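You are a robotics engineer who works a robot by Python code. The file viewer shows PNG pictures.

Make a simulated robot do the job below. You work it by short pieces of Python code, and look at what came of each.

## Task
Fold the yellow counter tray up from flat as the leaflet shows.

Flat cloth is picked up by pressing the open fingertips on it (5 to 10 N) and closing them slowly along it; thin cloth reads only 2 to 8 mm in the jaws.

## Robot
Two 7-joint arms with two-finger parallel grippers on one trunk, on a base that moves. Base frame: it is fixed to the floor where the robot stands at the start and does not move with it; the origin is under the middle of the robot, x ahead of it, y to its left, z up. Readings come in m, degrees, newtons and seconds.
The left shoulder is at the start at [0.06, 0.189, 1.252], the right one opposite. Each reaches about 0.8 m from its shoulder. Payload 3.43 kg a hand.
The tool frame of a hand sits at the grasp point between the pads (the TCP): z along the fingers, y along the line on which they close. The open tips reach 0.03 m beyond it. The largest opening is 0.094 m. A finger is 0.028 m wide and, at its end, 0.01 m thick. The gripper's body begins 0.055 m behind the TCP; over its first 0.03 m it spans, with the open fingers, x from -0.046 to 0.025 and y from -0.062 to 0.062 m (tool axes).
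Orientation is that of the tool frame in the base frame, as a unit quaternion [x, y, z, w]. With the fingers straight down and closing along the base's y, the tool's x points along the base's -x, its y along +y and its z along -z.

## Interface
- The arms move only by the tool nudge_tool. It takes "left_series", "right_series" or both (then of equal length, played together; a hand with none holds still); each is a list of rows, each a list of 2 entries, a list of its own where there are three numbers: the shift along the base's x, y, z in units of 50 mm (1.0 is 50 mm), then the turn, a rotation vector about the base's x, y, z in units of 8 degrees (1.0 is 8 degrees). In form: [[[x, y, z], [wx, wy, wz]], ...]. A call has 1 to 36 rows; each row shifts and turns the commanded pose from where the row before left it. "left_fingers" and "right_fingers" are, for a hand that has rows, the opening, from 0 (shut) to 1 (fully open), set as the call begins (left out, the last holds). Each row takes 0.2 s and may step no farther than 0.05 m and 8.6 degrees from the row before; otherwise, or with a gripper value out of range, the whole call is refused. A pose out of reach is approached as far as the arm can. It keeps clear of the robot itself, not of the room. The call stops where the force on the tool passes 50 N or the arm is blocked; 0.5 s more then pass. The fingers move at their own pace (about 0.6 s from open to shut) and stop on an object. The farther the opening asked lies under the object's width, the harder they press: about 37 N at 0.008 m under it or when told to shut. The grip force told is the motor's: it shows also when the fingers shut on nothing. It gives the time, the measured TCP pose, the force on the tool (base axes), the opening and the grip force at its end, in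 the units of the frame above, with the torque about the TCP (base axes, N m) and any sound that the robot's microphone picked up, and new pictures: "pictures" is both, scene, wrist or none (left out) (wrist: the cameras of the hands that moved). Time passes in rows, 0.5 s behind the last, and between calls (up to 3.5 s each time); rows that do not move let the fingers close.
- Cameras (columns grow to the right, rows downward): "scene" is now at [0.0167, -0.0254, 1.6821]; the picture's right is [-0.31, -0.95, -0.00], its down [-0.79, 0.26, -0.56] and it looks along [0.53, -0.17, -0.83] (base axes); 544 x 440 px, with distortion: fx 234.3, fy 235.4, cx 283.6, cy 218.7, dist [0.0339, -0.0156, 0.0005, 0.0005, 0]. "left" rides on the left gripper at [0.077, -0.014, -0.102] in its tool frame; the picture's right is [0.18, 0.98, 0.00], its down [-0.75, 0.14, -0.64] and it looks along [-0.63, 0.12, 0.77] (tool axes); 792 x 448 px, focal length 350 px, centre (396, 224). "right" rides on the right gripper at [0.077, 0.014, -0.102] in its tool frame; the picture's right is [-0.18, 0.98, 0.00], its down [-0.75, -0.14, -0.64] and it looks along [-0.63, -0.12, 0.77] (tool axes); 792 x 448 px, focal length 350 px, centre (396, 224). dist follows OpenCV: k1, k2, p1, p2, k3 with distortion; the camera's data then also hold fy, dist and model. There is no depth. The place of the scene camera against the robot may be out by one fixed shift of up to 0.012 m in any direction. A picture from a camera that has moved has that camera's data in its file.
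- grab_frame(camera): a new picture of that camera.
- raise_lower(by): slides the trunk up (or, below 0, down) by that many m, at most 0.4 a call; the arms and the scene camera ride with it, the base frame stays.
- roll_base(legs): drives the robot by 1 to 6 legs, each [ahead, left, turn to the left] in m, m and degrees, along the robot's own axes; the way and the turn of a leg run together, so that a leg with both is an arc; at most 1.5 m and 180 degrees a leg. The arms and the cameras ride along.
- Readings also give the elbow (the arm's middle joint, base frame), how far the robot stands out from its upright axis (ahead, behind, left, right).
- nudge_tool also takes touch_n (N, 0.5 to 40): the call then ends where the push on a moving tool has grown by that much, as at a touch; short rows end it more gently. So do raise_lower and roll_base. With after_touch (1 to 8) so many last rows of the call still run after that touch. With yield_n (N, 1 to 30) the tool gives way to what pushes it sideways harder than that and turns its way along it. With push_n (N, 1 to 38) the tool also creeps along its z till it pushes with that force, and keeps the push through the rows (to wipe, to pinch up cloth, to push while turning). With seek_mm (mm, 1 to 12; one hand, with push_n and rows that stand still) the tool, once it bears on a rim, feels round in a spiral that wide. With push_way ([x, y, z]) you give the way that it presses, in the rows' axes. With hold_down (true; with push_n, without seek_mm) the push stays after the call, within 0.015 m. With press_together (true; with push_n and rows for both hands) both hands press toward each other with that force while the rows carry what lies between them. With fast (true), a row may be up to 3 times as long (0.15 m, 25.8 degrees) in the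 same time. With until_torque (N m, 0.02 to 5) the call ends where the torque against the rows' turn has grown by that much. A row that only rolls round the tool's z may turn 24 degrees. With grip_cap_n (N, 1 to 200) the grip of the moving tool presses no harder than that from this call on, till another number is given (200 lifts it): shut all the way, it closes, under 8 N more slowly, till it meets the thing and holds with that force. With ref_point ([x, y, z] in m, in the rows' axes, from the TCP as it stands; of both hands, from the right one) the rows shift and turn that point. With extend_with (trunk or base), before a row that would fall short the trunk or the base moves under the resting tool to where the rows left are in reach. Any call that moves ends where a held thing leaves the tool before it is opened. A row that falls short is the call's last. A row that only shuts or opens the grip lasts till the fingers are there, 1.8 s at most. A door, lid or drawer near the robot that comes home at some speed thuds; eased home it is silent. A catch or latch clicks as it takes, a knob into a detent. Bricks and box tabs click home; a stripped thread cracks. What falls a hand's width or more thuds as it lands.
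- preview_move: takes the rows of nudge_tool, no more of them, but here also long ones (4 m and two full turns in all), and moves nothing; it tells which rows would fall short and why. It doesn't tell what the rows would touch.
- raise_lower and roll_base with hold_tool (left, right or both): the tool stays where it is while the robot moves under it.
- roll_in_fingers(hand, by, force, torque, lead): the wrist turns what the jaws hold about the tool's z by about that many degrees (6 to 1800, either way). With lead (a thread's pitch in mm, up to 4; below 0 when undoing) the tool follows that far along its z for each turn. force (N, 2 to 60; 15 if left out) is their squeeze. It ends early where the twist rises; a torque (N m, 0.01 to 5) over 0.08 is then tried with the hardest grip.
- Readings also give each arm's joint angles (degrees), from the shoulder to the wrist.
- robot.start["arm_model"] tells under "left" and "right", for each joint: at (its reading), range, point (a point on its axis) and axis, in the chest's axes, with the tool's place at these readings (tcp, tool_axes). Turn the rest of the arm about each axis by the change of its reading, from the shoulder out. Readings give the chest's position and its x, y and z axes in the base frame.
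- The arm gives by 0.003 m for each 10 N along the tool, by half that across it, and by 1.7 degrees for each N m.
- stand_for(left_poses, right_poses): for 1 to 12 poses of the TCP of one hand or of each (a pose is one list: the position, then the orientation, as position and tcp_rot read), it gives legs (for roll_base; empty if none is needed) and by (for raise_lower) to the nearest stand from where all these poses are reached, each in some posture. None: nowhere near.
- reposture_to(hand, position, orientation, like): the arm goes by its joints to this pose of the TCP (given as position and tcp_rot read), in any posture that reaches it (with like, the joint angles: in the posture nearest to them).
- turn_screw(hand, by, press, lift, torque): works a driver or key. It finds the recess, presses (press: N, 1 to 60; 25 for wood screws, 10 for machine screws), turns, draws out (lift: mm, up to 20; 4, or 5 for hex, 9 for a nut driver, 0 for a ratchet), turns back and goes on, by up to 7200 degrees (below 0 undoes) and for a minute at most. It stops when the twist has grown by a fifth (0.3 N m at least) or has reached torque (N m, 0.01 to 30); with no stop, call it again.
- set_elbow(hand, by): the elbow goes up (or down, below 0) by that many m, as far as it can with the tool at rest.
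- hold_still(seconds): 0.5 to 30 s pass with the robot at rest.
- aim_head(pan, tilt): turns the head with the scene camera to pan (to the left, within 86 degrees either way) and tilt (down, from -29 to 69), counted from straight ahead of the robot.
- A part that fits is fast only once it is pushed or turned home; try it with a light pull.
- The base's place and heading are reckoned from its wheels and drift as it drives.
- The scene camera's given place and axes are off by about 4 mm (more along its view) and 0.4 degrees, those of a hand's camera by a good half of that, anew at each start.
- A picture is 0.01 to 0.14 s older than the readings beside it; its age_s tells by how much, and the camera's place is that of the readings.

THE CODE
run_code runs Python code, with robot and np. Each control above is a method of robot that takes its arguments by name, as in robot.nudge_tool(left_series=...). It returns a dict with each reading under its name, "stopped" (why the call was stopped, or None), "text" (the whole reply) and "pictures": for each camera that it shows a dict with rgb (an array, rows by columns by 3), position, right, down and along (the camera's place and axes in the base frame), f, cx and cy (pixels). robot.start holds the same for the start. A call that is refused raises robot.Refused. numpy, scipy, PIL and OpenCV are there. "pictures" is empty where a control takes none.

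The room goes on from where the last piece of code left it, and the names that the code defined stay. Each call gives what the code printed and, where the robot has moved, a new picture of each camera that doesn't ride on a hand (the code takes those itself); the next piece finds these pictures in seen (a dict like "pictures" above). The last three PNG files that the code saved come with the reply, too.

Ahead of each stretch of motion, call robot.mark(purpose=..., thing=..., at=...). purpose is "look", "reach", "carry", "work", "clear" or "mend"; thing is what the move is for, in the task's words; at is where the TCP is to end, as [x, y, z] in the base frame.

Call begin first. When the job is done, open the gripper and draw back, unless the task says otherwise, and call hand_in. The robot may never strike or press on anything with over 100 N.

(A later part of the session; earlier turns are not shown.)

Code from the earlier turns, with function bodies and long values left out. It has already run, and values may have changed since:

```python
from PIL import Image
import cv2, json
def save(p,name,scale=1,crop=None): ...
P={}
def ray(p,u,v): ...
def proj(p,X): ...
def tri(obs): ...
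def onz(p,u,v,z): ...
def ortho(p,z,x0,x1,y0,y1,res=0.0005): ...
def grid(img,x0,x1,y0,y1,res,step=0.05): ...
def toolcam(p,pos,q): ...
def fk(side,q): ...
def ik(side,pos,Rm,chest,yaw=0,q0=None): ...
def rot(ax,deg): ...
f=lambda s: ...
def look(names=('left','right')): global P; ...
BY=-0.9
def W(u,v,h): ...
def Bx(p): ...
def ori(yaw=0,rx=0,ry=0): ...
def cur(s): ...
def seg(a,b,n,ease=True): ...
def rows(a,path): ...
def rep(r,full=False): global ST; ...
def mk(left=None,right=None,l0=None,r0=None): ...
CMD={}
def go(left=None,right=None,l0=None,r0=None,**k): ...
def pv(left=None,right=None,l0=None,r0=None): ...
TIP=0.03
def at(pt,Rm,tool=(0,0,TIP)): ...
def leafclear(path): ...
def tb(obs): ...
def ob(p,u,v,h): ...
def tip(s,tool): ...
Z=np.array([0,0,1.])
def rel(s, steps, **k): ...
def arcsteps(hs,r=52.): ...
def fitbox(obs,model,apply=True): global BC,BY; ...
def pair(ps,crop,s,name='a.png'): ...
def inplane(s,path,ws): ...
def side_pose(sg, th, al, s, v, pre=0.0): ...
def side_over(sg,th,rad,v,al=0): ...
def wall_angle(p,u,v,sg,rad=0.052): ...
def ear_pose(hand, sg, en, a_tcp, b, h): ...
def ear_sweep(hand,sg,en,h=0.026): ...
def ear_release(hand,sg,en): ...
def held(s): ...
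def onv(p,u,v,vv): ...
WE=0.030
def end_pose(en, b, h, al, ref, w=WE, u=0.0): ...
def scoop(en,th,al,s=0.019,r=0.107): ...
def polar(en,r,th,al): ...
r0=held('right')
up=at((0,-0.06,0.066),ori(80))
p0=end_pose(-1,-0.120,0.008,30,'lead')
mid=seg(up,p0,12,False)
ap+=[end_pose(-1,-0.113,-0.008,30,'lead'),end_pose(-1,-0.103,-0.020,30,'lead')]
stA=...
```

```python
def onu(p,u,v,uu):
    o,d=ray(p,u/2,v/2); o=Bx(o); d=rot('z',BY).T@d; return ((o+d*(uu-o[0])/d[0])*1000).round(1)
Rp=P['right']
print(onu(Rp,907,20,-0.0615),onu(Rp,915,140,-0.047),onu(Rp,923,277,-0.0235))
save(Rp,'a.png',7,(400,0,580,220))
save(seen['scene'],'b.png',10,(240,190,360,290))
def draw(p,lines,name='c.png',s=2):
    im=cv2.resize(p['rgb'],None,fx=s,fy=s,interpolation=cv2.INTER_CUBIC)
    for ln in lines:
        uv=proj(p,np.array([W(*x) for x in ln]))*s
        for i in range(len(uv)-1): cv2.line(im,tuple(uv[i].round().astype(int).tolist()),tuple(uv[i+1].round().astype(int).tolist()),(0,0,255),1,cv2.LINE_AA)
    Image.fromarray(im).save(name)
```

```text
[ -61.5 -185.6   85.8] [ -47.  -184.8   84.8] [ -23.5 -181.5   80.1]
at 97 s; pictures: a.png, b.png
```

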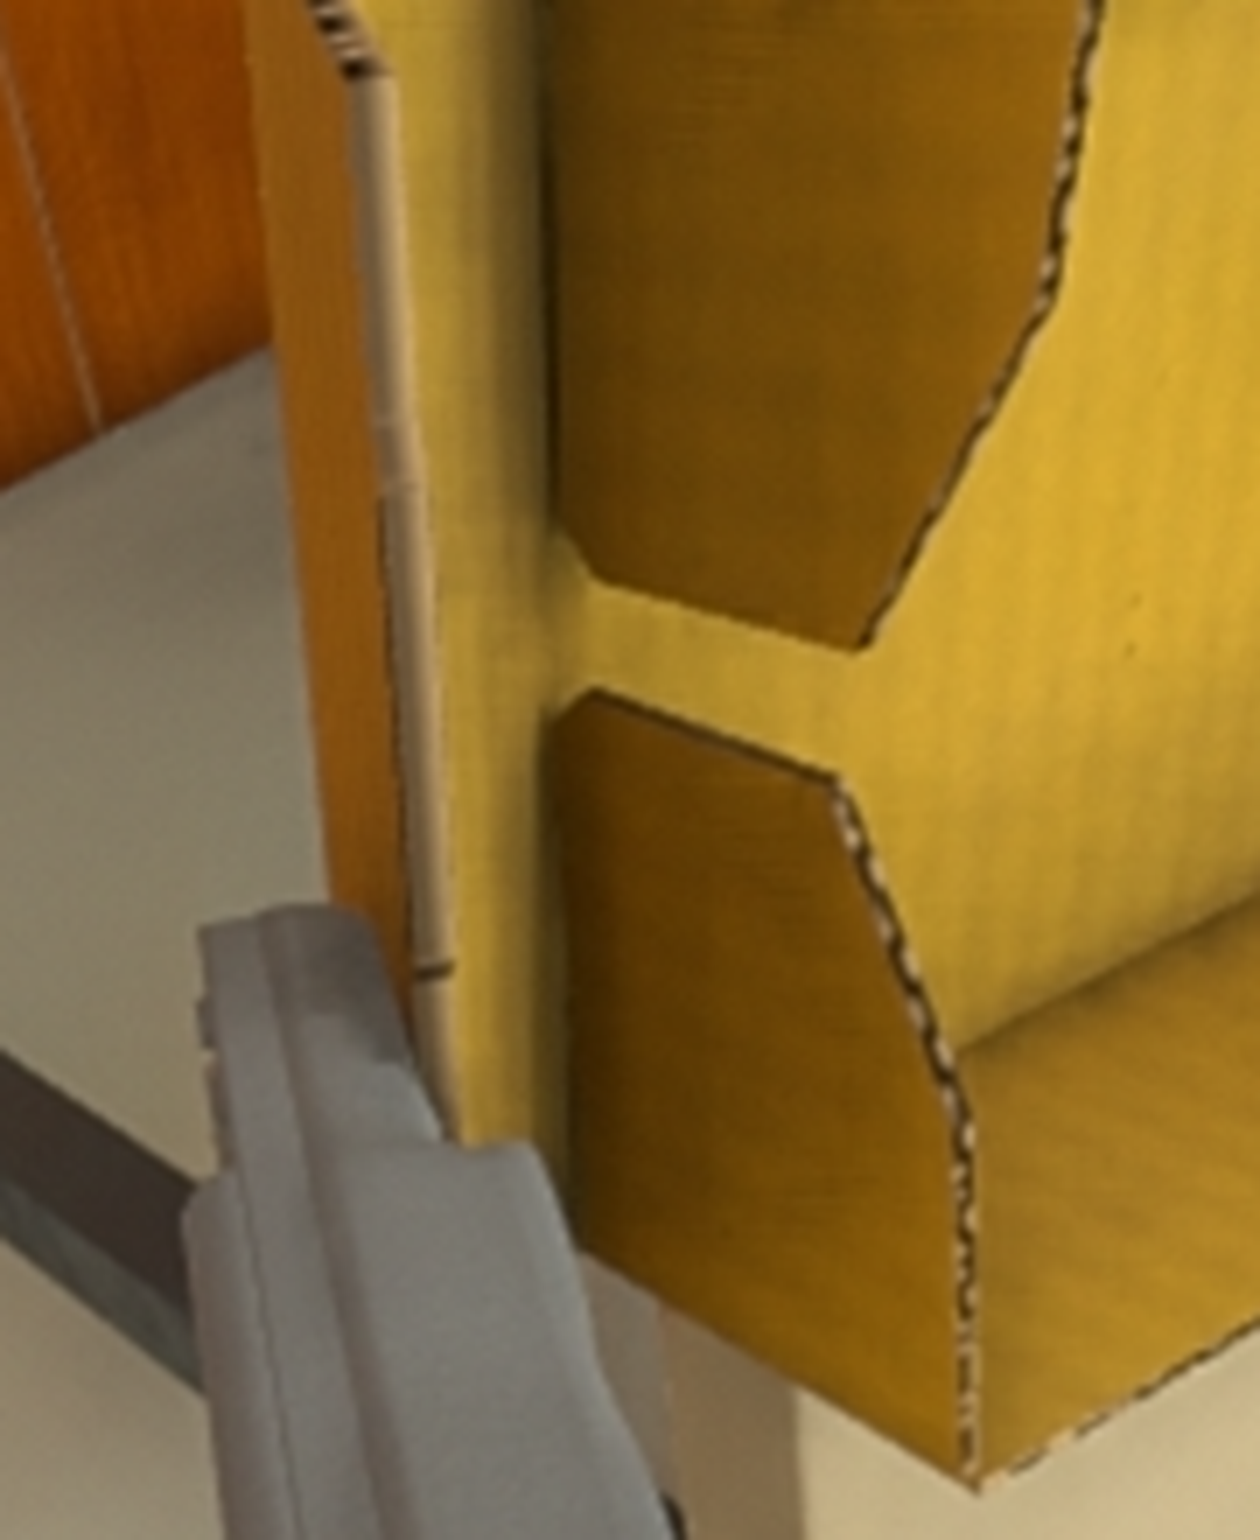

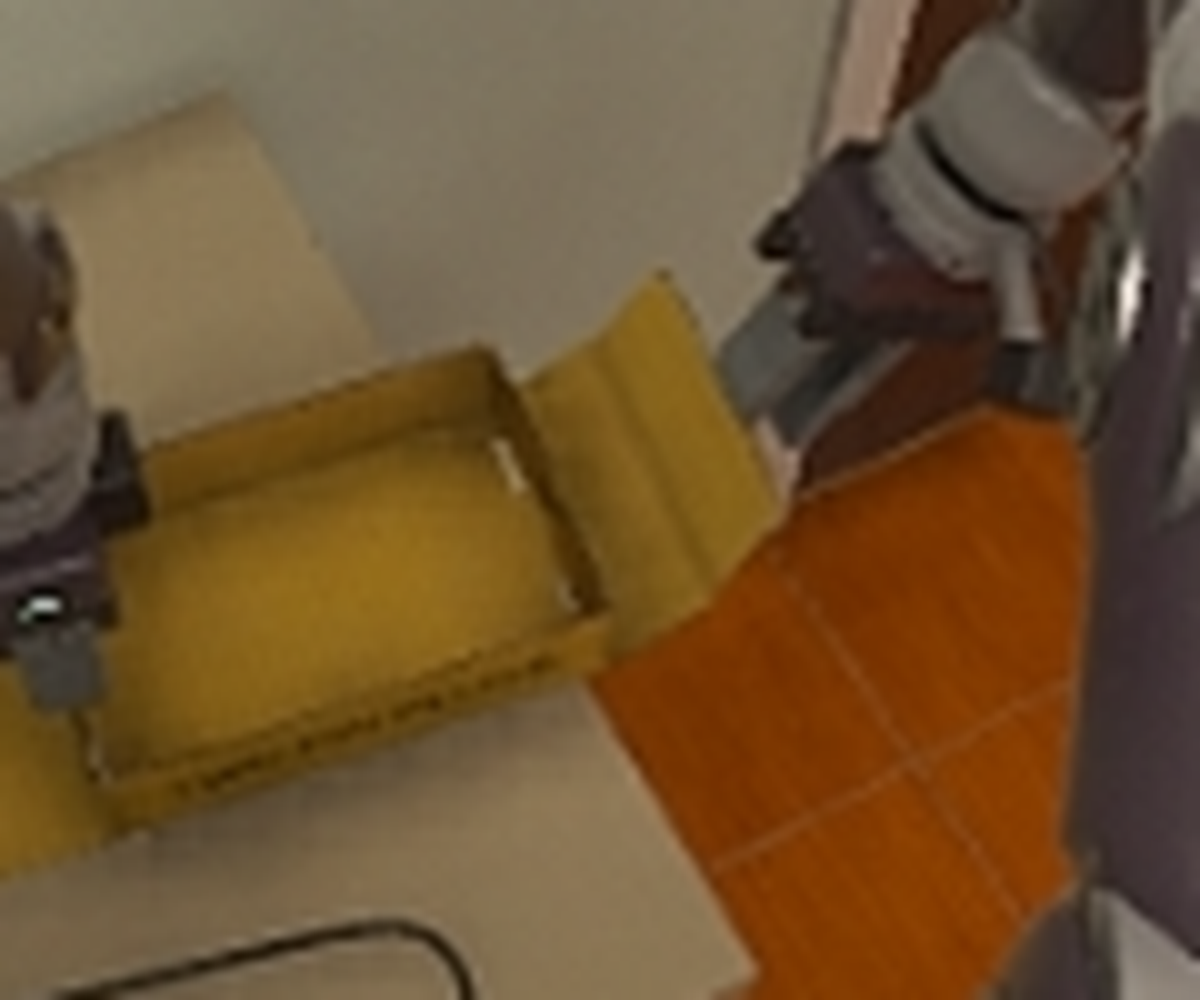

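```python
stB=[polar(-1,r,th,al) for r,th,al in [(0.088,54,30),(0.086,66,30),(0.081,78,29),(0.076,89,27)]]+[end_pose(-1,0.011,0.072,25,'lead')]
robot.mark(purpose="work",thing="fold the right end wall up",at=stB[-1][0].tolist())
go(right=stB,r0=CMD['right'])
print(tip('right',(0,0.025,TIP)))
look(('right','scene')); save(P['scene'],'b.png',10,(240,190,360,290))
```

```text
t 98.7 stopped: None ["right joints allow a turn about the tool's z of: [230.0, -110.0]"]
  l box [ -0.1 103.4  77.4] z [ 0.004  0.001 -1.   ] y [ 1.    -0.006  0.004] F [-1.1, 1.7, 12.0] T [0.07, -0.02, 0.0] w 0.0411 0.1 q [-26  57  26  77   0  21 -62]
  r box [  -0.7 -131.6   89.7] z [ 0.005  0.42  -0.907] y [-0.003  0.907  0.42 ] F [1.1, -2.2, 0.8] T [0.0, -0.03, -0.02] w 0.0299 0.1 q [ 18  61  16  86  46  34 -63]
[ -0.6 -96.3  73. ]
at 99 s; pictures: scene, r.png, b.png
```

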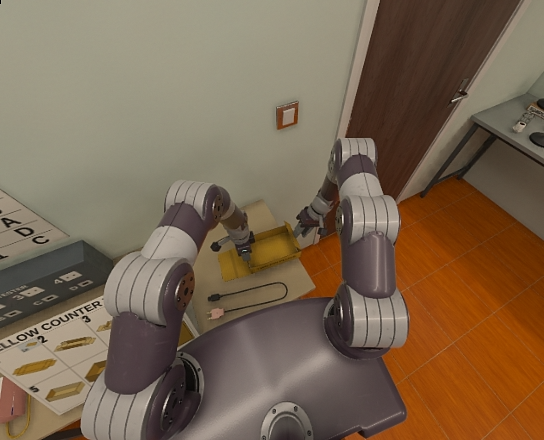

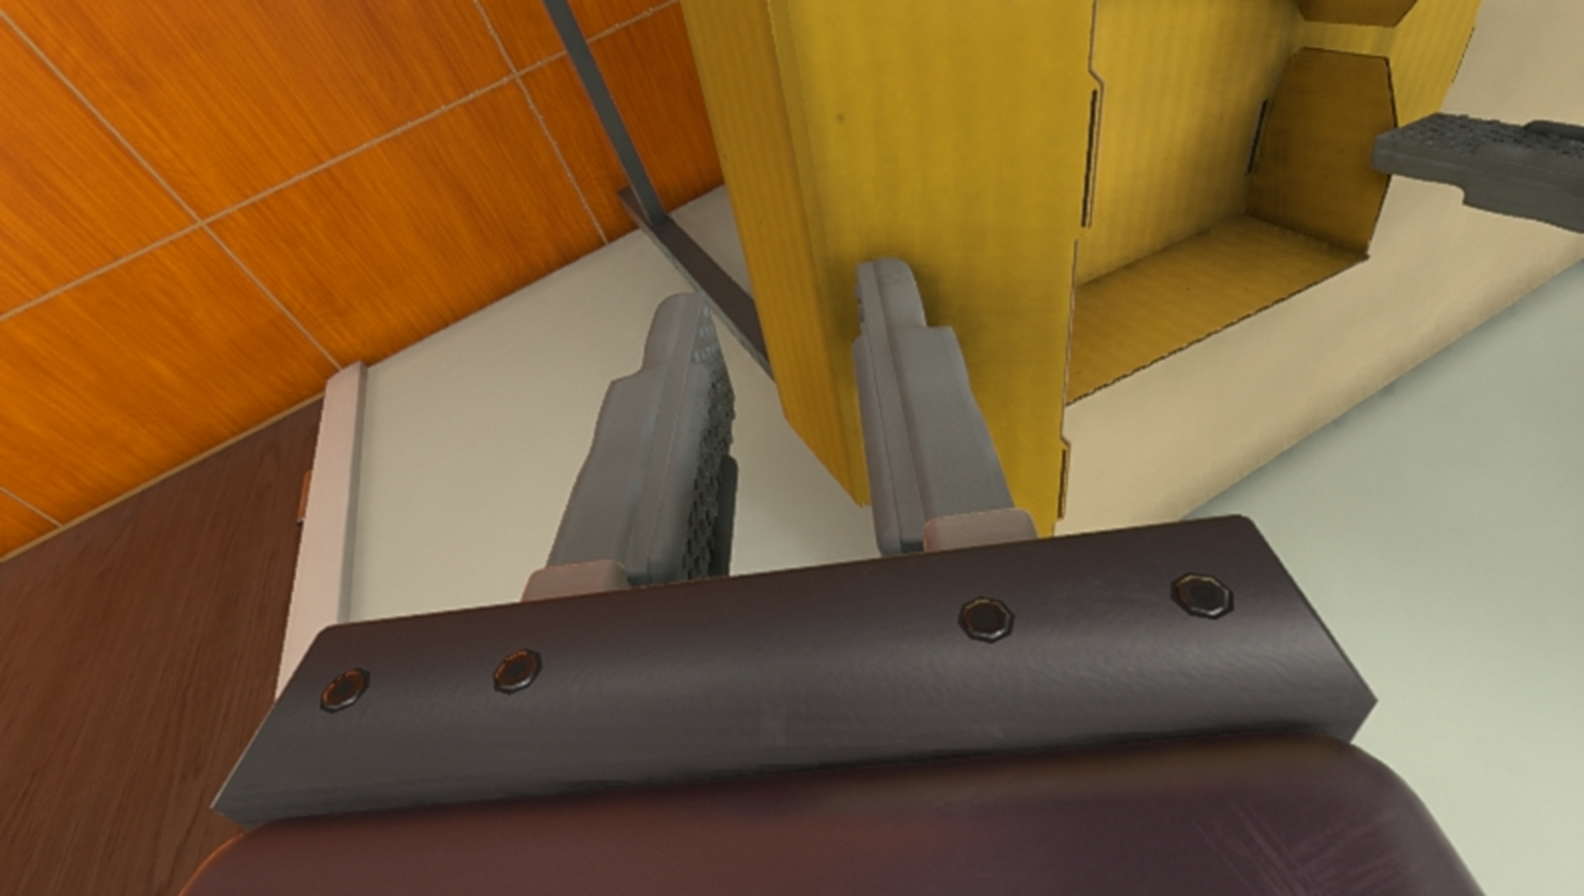

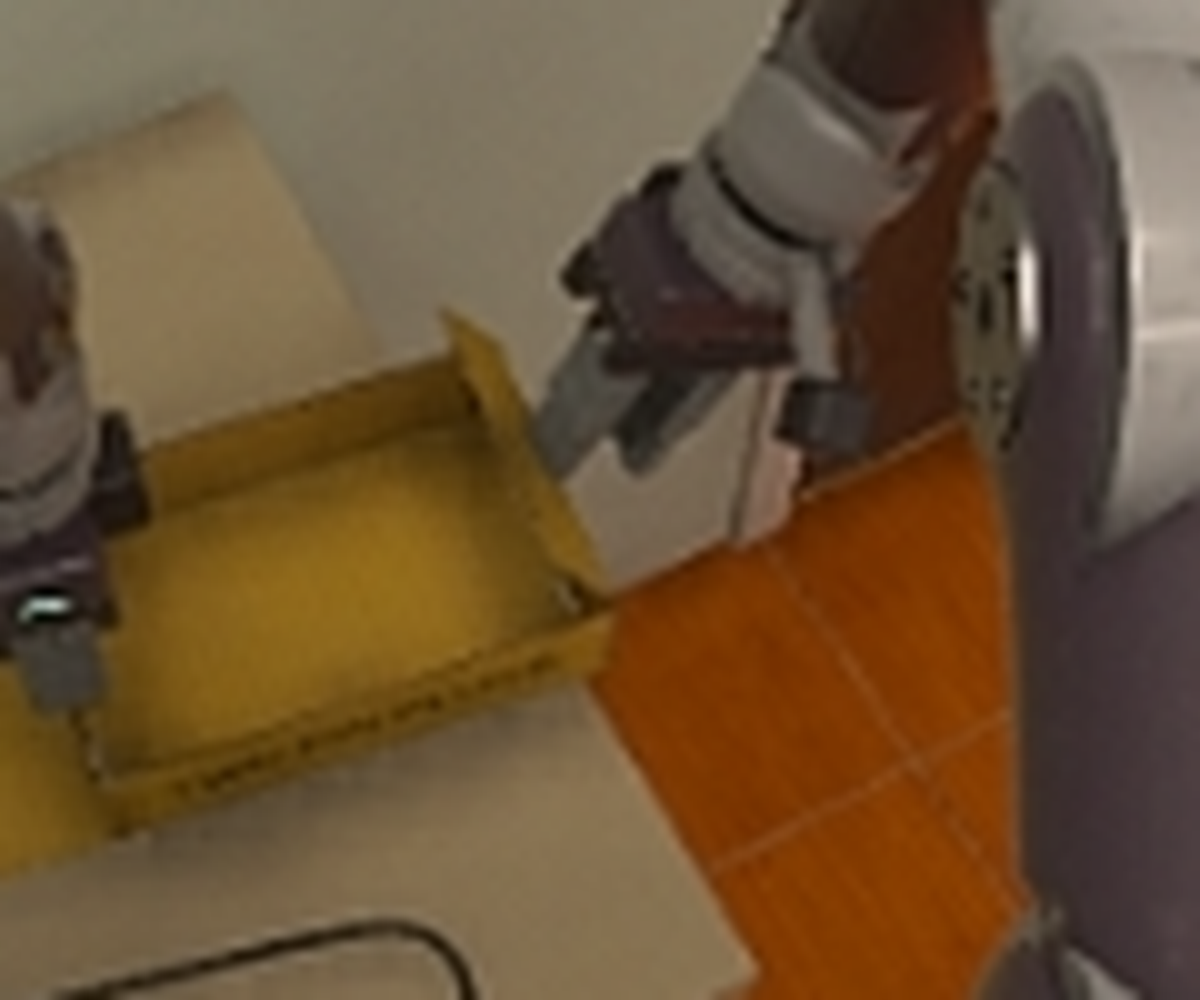

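```python
Rp=P['right']
print('bottom',onu(Rp,785,415,0.068),ob(Rp,785,415,-0.001),ob(Rp,683,0,-0.001),'top',onu(Rp,862,505,0.068))
print('edge',onu(Rp,1090,70,-0.0485),onu(Rp,1078,240,-0.0235),onu(Rp,1064,436,0.0235))
def circ(p,u,v,c,rad):
    o,d=ray(p,u/2,v/2); o=Bx(o); d=rot('z',BY).T@d
    o2=o[1:]-np.array(c); ts=np.roots([d[1:]@d[1:],2*o2@d[1:],o2@o2-rad**2]); return ((o+min(ts.real)*d)*1000).round(1)
print('hinge',circ(Rp,768,0,(-0.106,0),0.054),circ(Rp,820,280,(-0.106,0),0.054))
print('trail tip',tip('right',(0,-0.015,TIP)))
```

```text
bottom [  68.  -107.3   -1.2] [  67.8 -107.4   -1. ] [ -57.1 -107.9   -1. ] top [  68.  -106.6   52.5]
edge [-48.5 -84.1 104.6] [-23.5 -83.8 104.7] [ 23.5 -78.8 100.2]
hinge [ -60.  -108.9   53.9] [  -6.  -108.2   54. ]
trail tip [  -0.5 -132.6   56.2]
at 99 s; pictures: none, as the robot has not moved
```

```python
stC=[end_pose(-1,0.022,0.068,24,'lead'),end_pose(-1,0.031,0.062,22,'lead')]+[end_pose(-1,b,h,al,'trail') for b,h,al in [(-0.0035,0.040,17),(-0.003,0.033,12),(-0.003,0.027,6),(-0.003,0.021,0)]]
robot.mark(purpose="work",thing="roll the right inner wall over the ears",at=stC[-1][0].tolist())
go(right=stC,r0=CMD['right'],touch_n=9)
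print(tip('right',(0,-0.015,TIP)))
look(('right','left','scene')); save(P['scene'],'b.png',10,(240,190,360,290))
```

```text
t 101.9 stopped: None ["right joints allow a turn about the tool's z of: [180.0, -170.0]"]
  l box [ -0.1 103.5  77.4] z [ 0.003 -0.    -1.   ] y [ 1.    -0.003  0.003] F [-0.4, 0.2, 12.8] T [0.0, 0.01, -0.02] w 0.0412 0.1 q [-26  57  26  77   0  21 -62]
  r box [ -0.4 -94.4  50.3] z [ 0.002  0.002 -1.   ] y [-0.005  1.     0.002] F [0.8, 1.2, 0.7] T [0.08, -0.02, -0.02] w 0.0298 1.0 q [ 1 68  8 96  1  9 -4]
[  -0.3 -109.4   20.3]
at 102 s; pictures: scene, r.png, l.png, b.png
```

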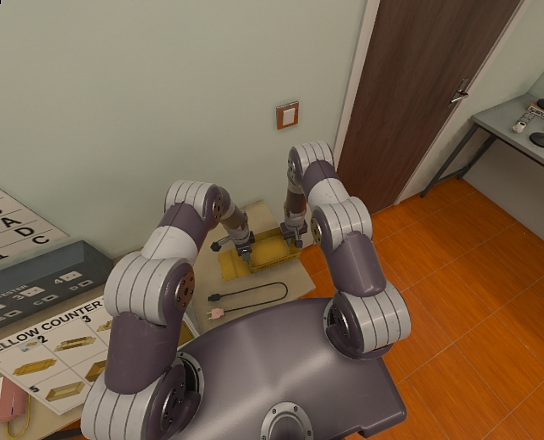

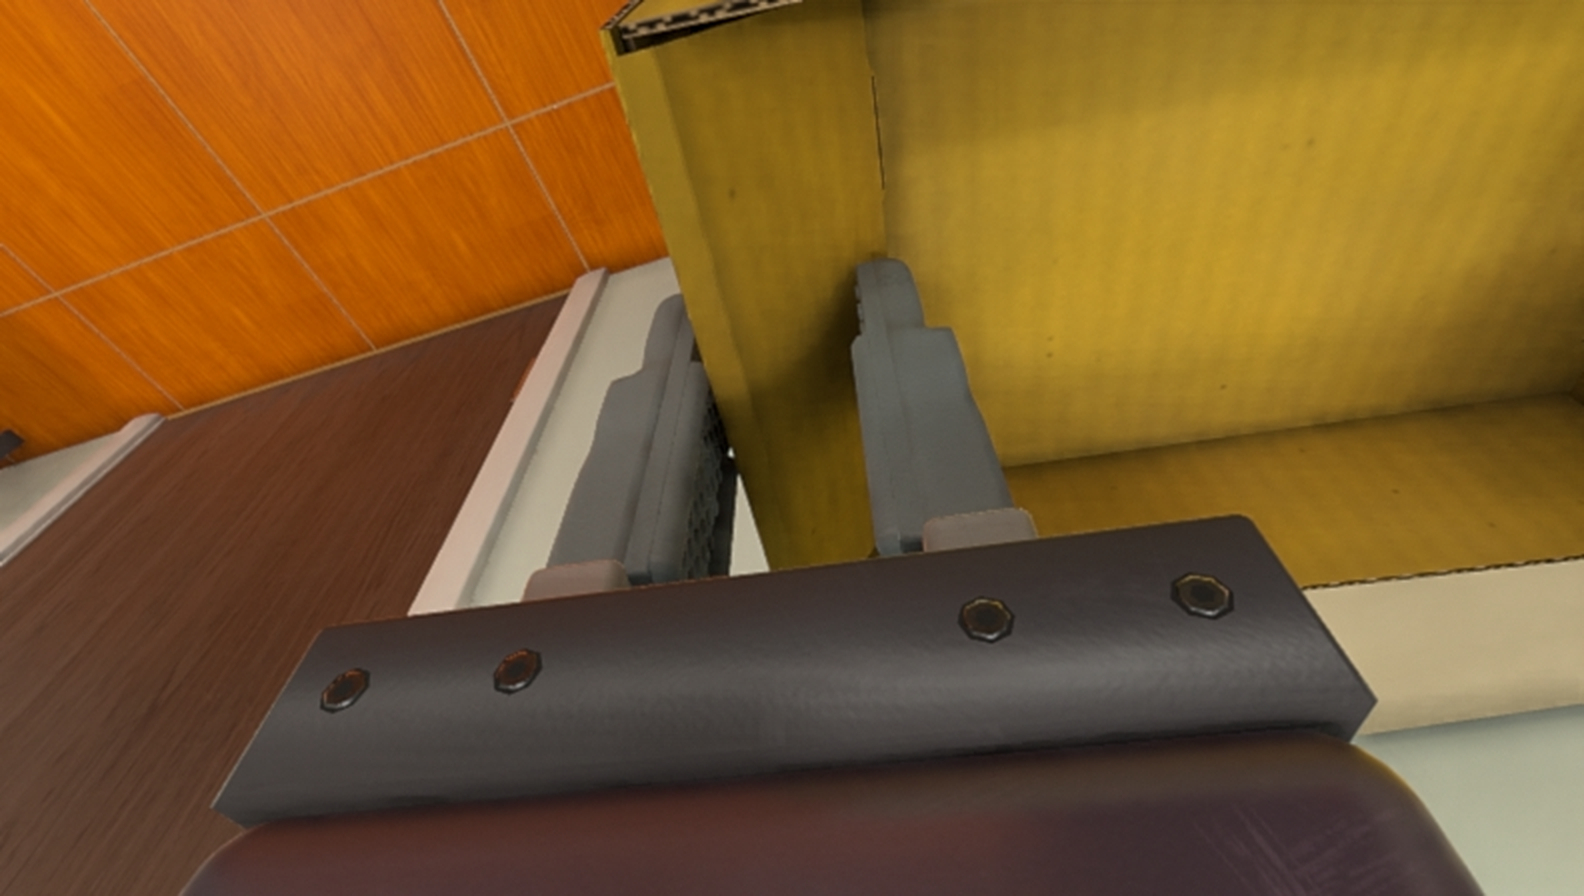

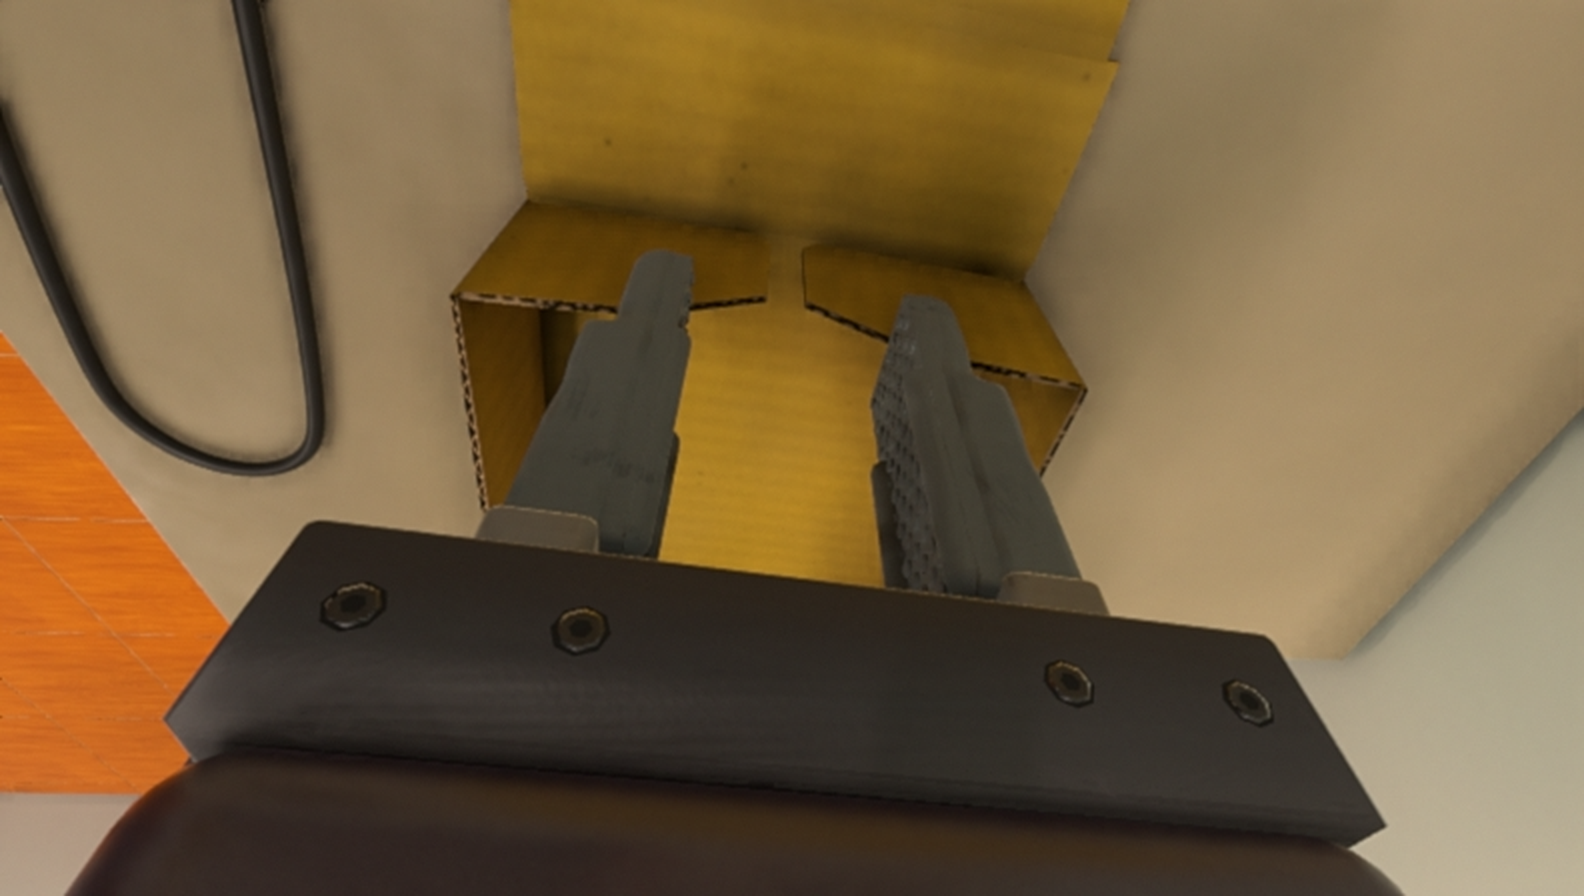

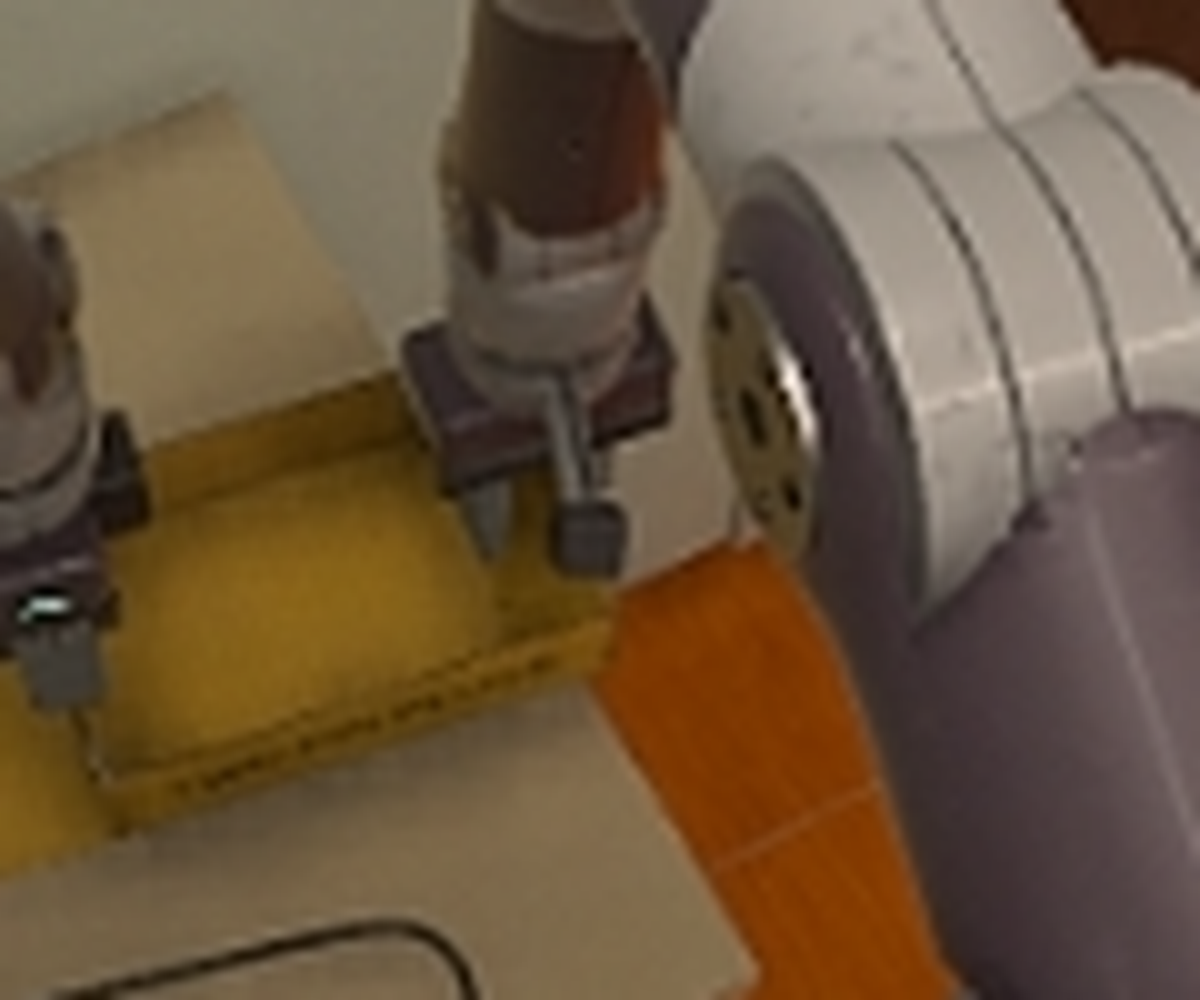

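```python
robot.mark(purpose="work",thing="press the right inner wall home",at=end_pose(-1,0.0013,0.010,0,'mid')[0].tolist())
r=rel('right',[(0,-2.3,-2.5),(0,-2.2,-2.5),(0,-2.2,-2),(0,-2,-2),(0,-1.6,-1.3)]+[(0,0,0)]*4,right_fingers=0.0,grip_cap_n=8)
print(tip('right',(0,0,TIP)))
look(('right',))
```

```text
t 103.8 stopped: None ["right joints allow a turn about the tool's z of: [180.0, -170.0]"]
  l box [ -0.8 104.9  78.5] z [ 0.003 -0.    -1.   ] y [ 1.    -0.003  0.003] F [-0.3, -0.6, 10.2] T [-0.01, 0.0, 0.01] w 0.0416 0.0 q [-26  57  26  76   0  21 -62]
  r box [  -0.6 -102.2   43.8] z [-0.004  0.008 -1.   ] y [-0.011  1.     0.008] F [-1.8, 7.9, 9.4] T [0.37, 0.04, 0.01] w 0.0203 5.9 q [ 2 69  7 94  3 10 -8]
[  -0.7 -102.    13.8]
at 104 s; pictures: scene, r.png
```

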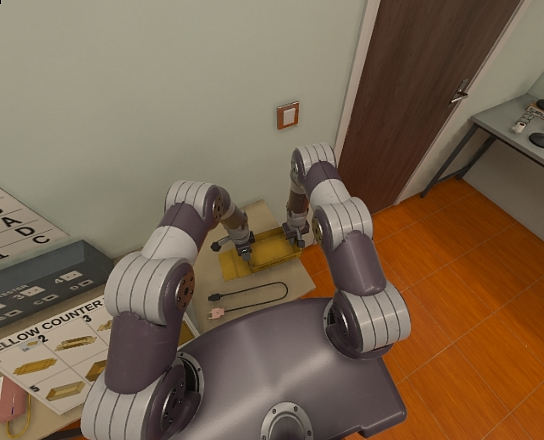

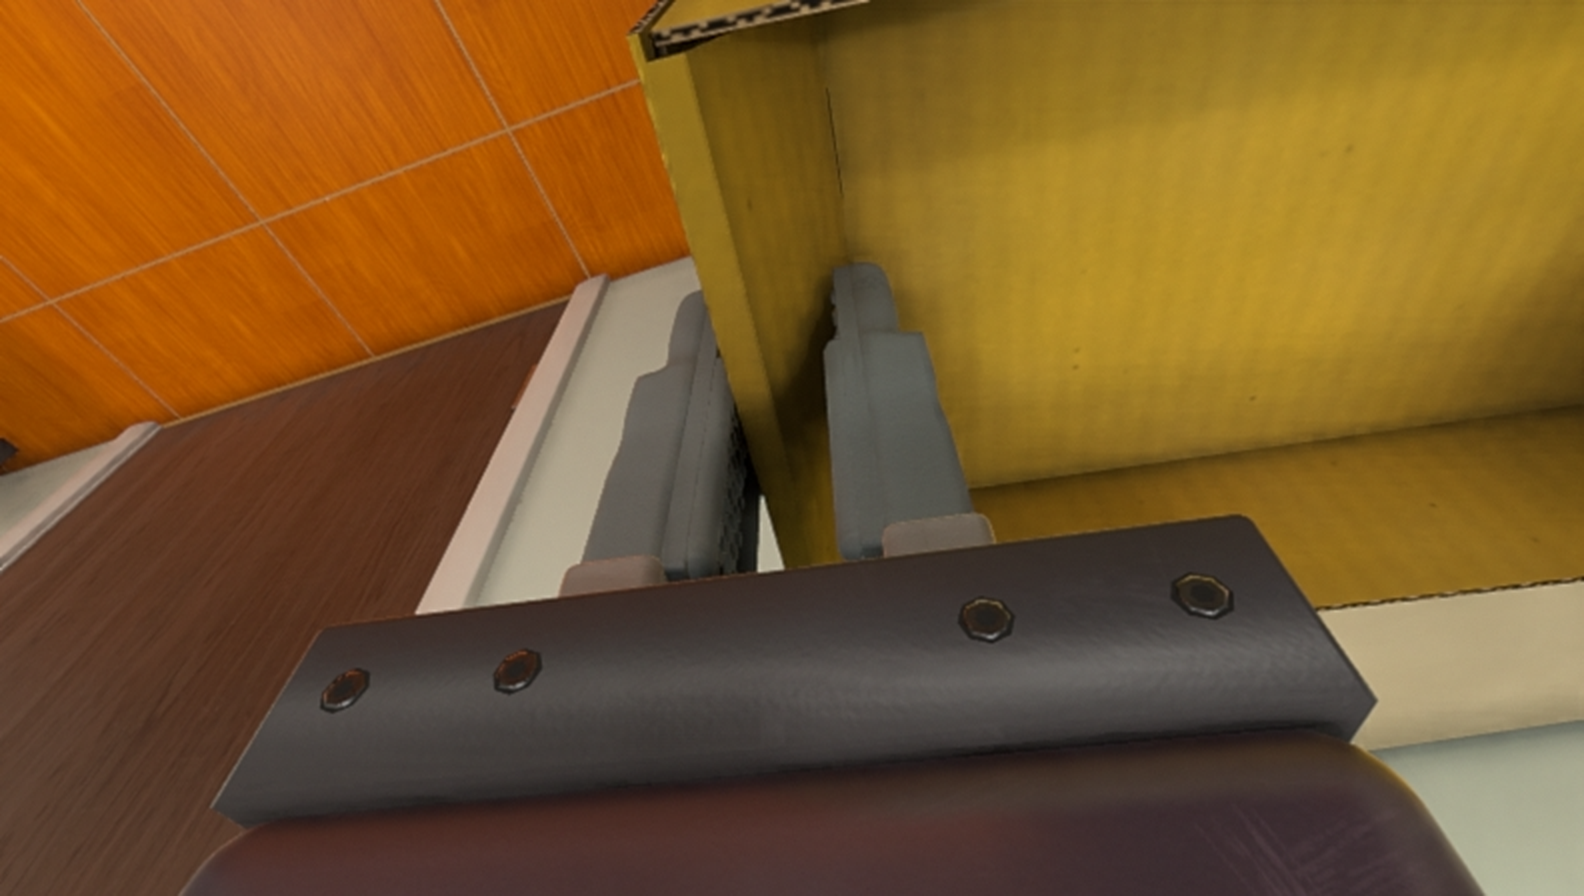

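```python
r=rel('right',[(0,0.5,2),(0,0.5,2)]+[(0,0,0)]*4,right_fingers=0.0,grip_cap_n=14)
print(tip('right',(0,0,TIP)))
look(('right','left'))
```

```text
t 105.5 stopped: None ["right joints allow a turn about the tool's z of: [180.0, -170.0]"]
  l box [ -0.6 103.9  78.4] z [ 0.003  0.003 -1.   ] y [ 1.    -0.003  0.003] F [-0.5, 1.6, 10.2] T [0.04, -0.01, -0.06] w 0.0415 0.0 q [-26  57  26  77   0  21 -62]
  r box [  -1.6 -103.6   45.5] z [ 0.     0.012 -1.   ] y [-0.007  1.     0.012] F [-0.9, 0.3, 1.6] T [0.38, 0.19, 0.01] w 0.0177 10.6 q [ 3 69  8 94  4  9 -9]
[  -1.6 -103.3   15.5]
at 105 s; pictures: scene, r.png, l.png
```

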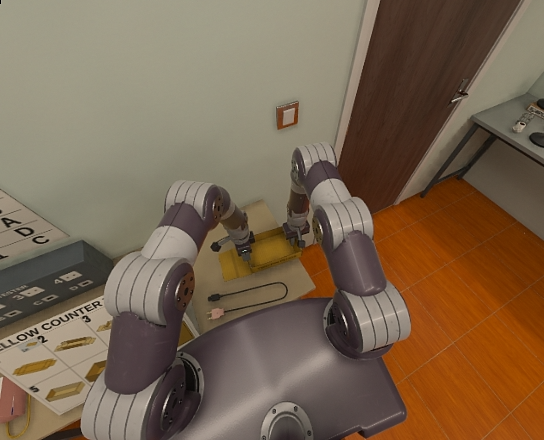

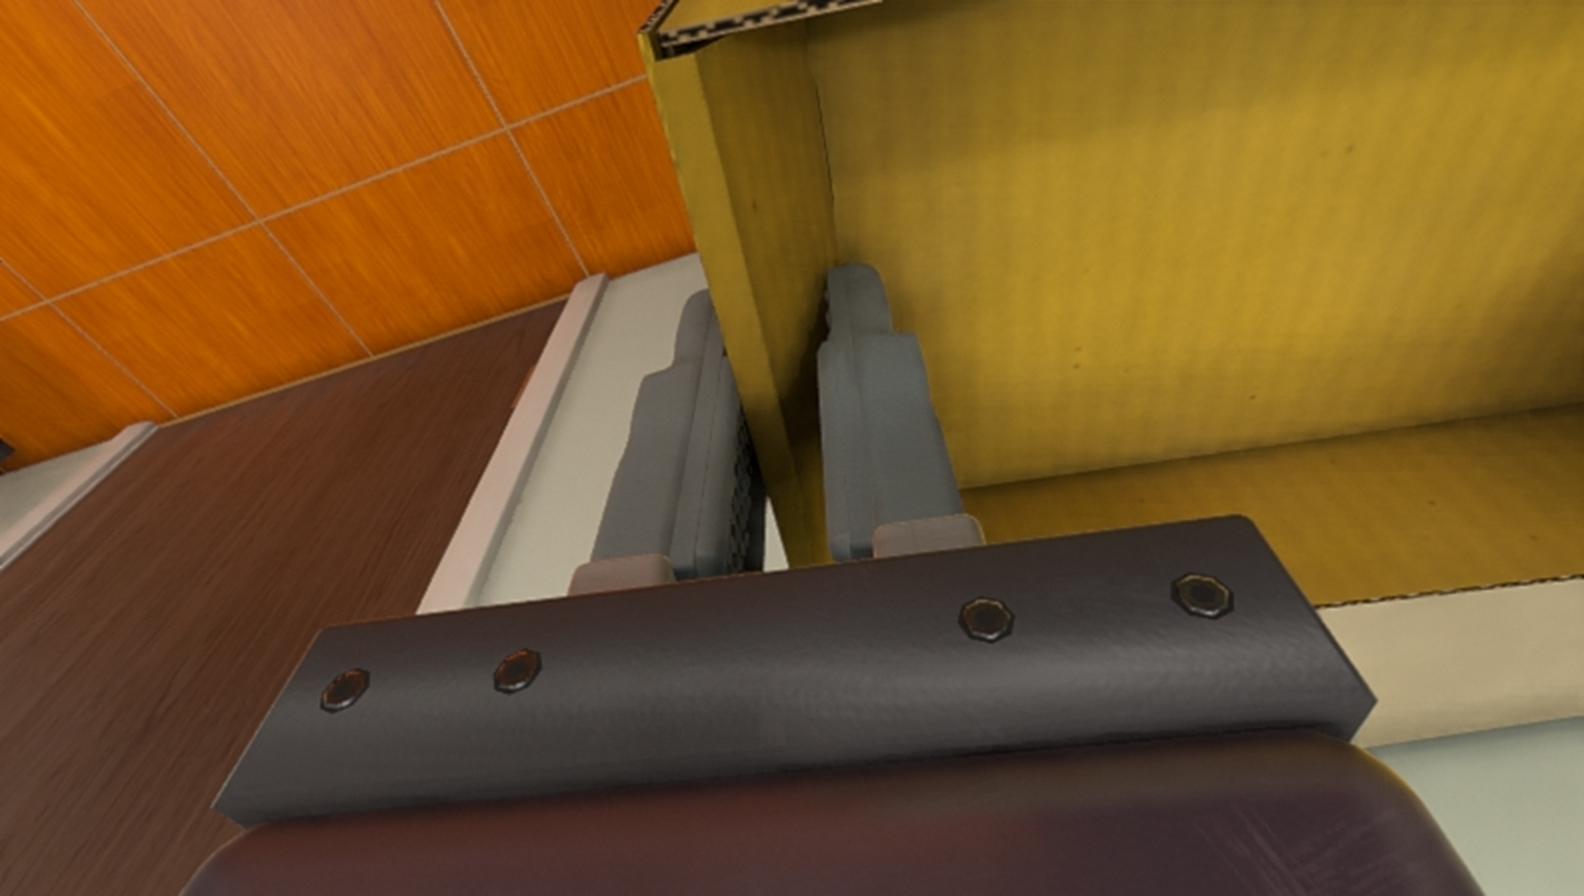

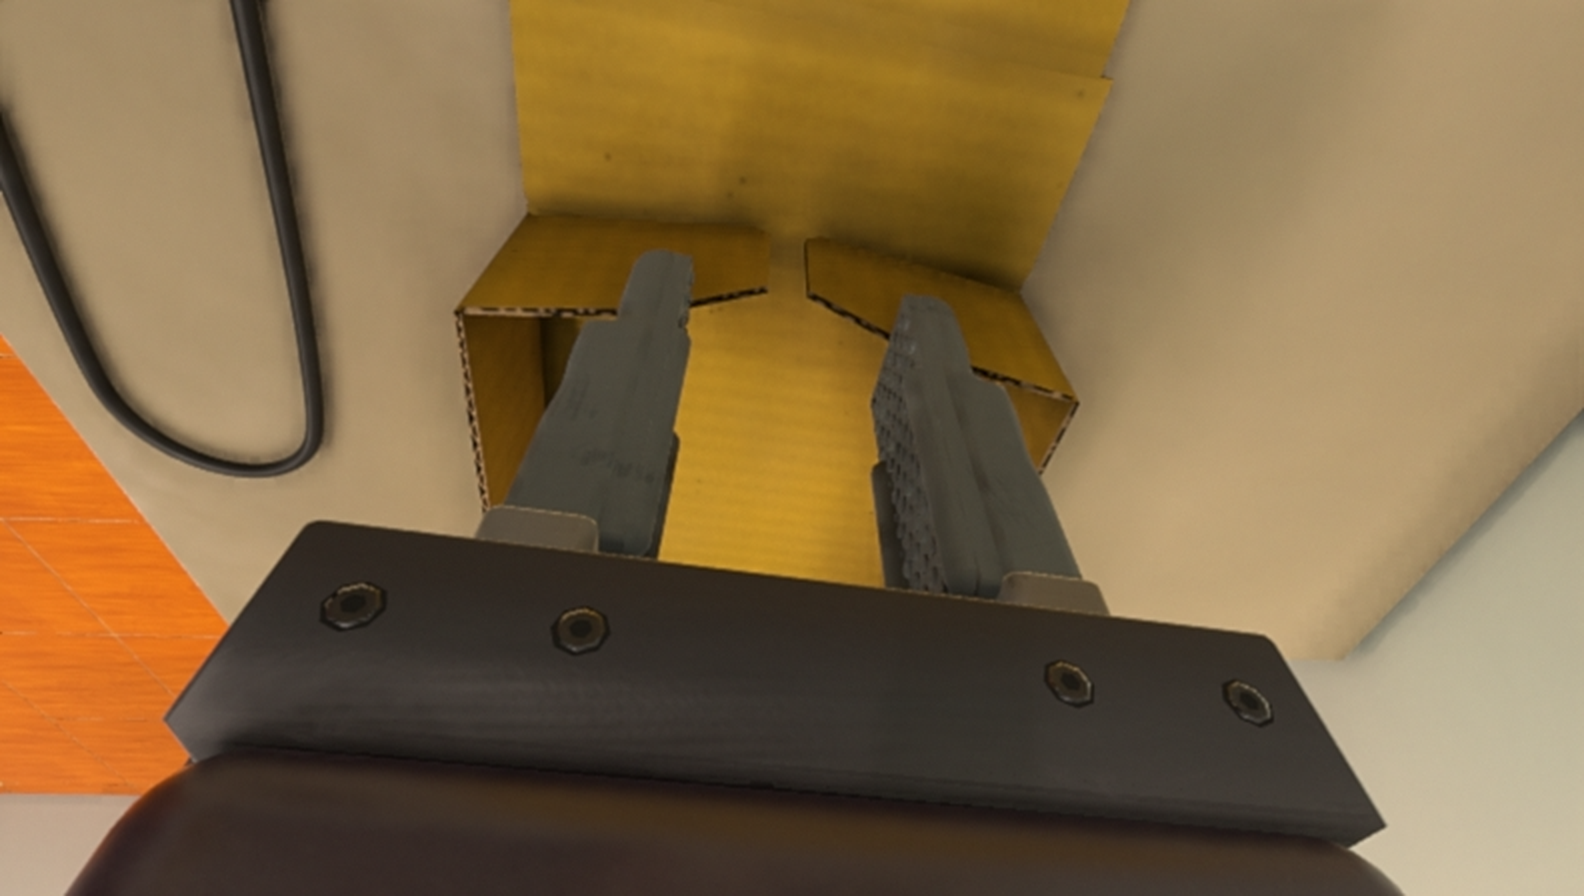

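```python
Rq=P['right']
r=rel('right',[(0,-0.5,0.8),(0,-0.5,0.7)]+[(0,0,0)]*3,right_fingers=0.0,grip_cap_n=26)
print(tip('right',(0,0,TIP)))
look(('right','left')); pair([Rq,P['right']],(310,0,450,150),6)
```

```text
t 107.0 stopped: None ["right joints allow a turn about the tool's z of: [180.0, -170.0]"]
  l box [ -0.6 103.7  78.4] z [ 0.004  0.004 -1.   ] y [ 1.    -0.006  0.004] F [-0.3, 2.2, 10.2] T [0.03, -0.01, -0.03] w 0.0415 0.0 q [-26  57  26  77  -1  21 -62]
  r box [  -0.8 -105.3   46.3] z [ 0.    0.01 -1.  ] y [-0.007  1.     0.01 ] F [0.8, -5.6, 2.0] T [0.16, 0.32, 0.03] w 0.0112 20.2 q [ 3 68  8 95  3  9 -9]
[  -0.8 -105.    16.3]
at 107 s; pictures: scene, r.png, l.png, a.png
```

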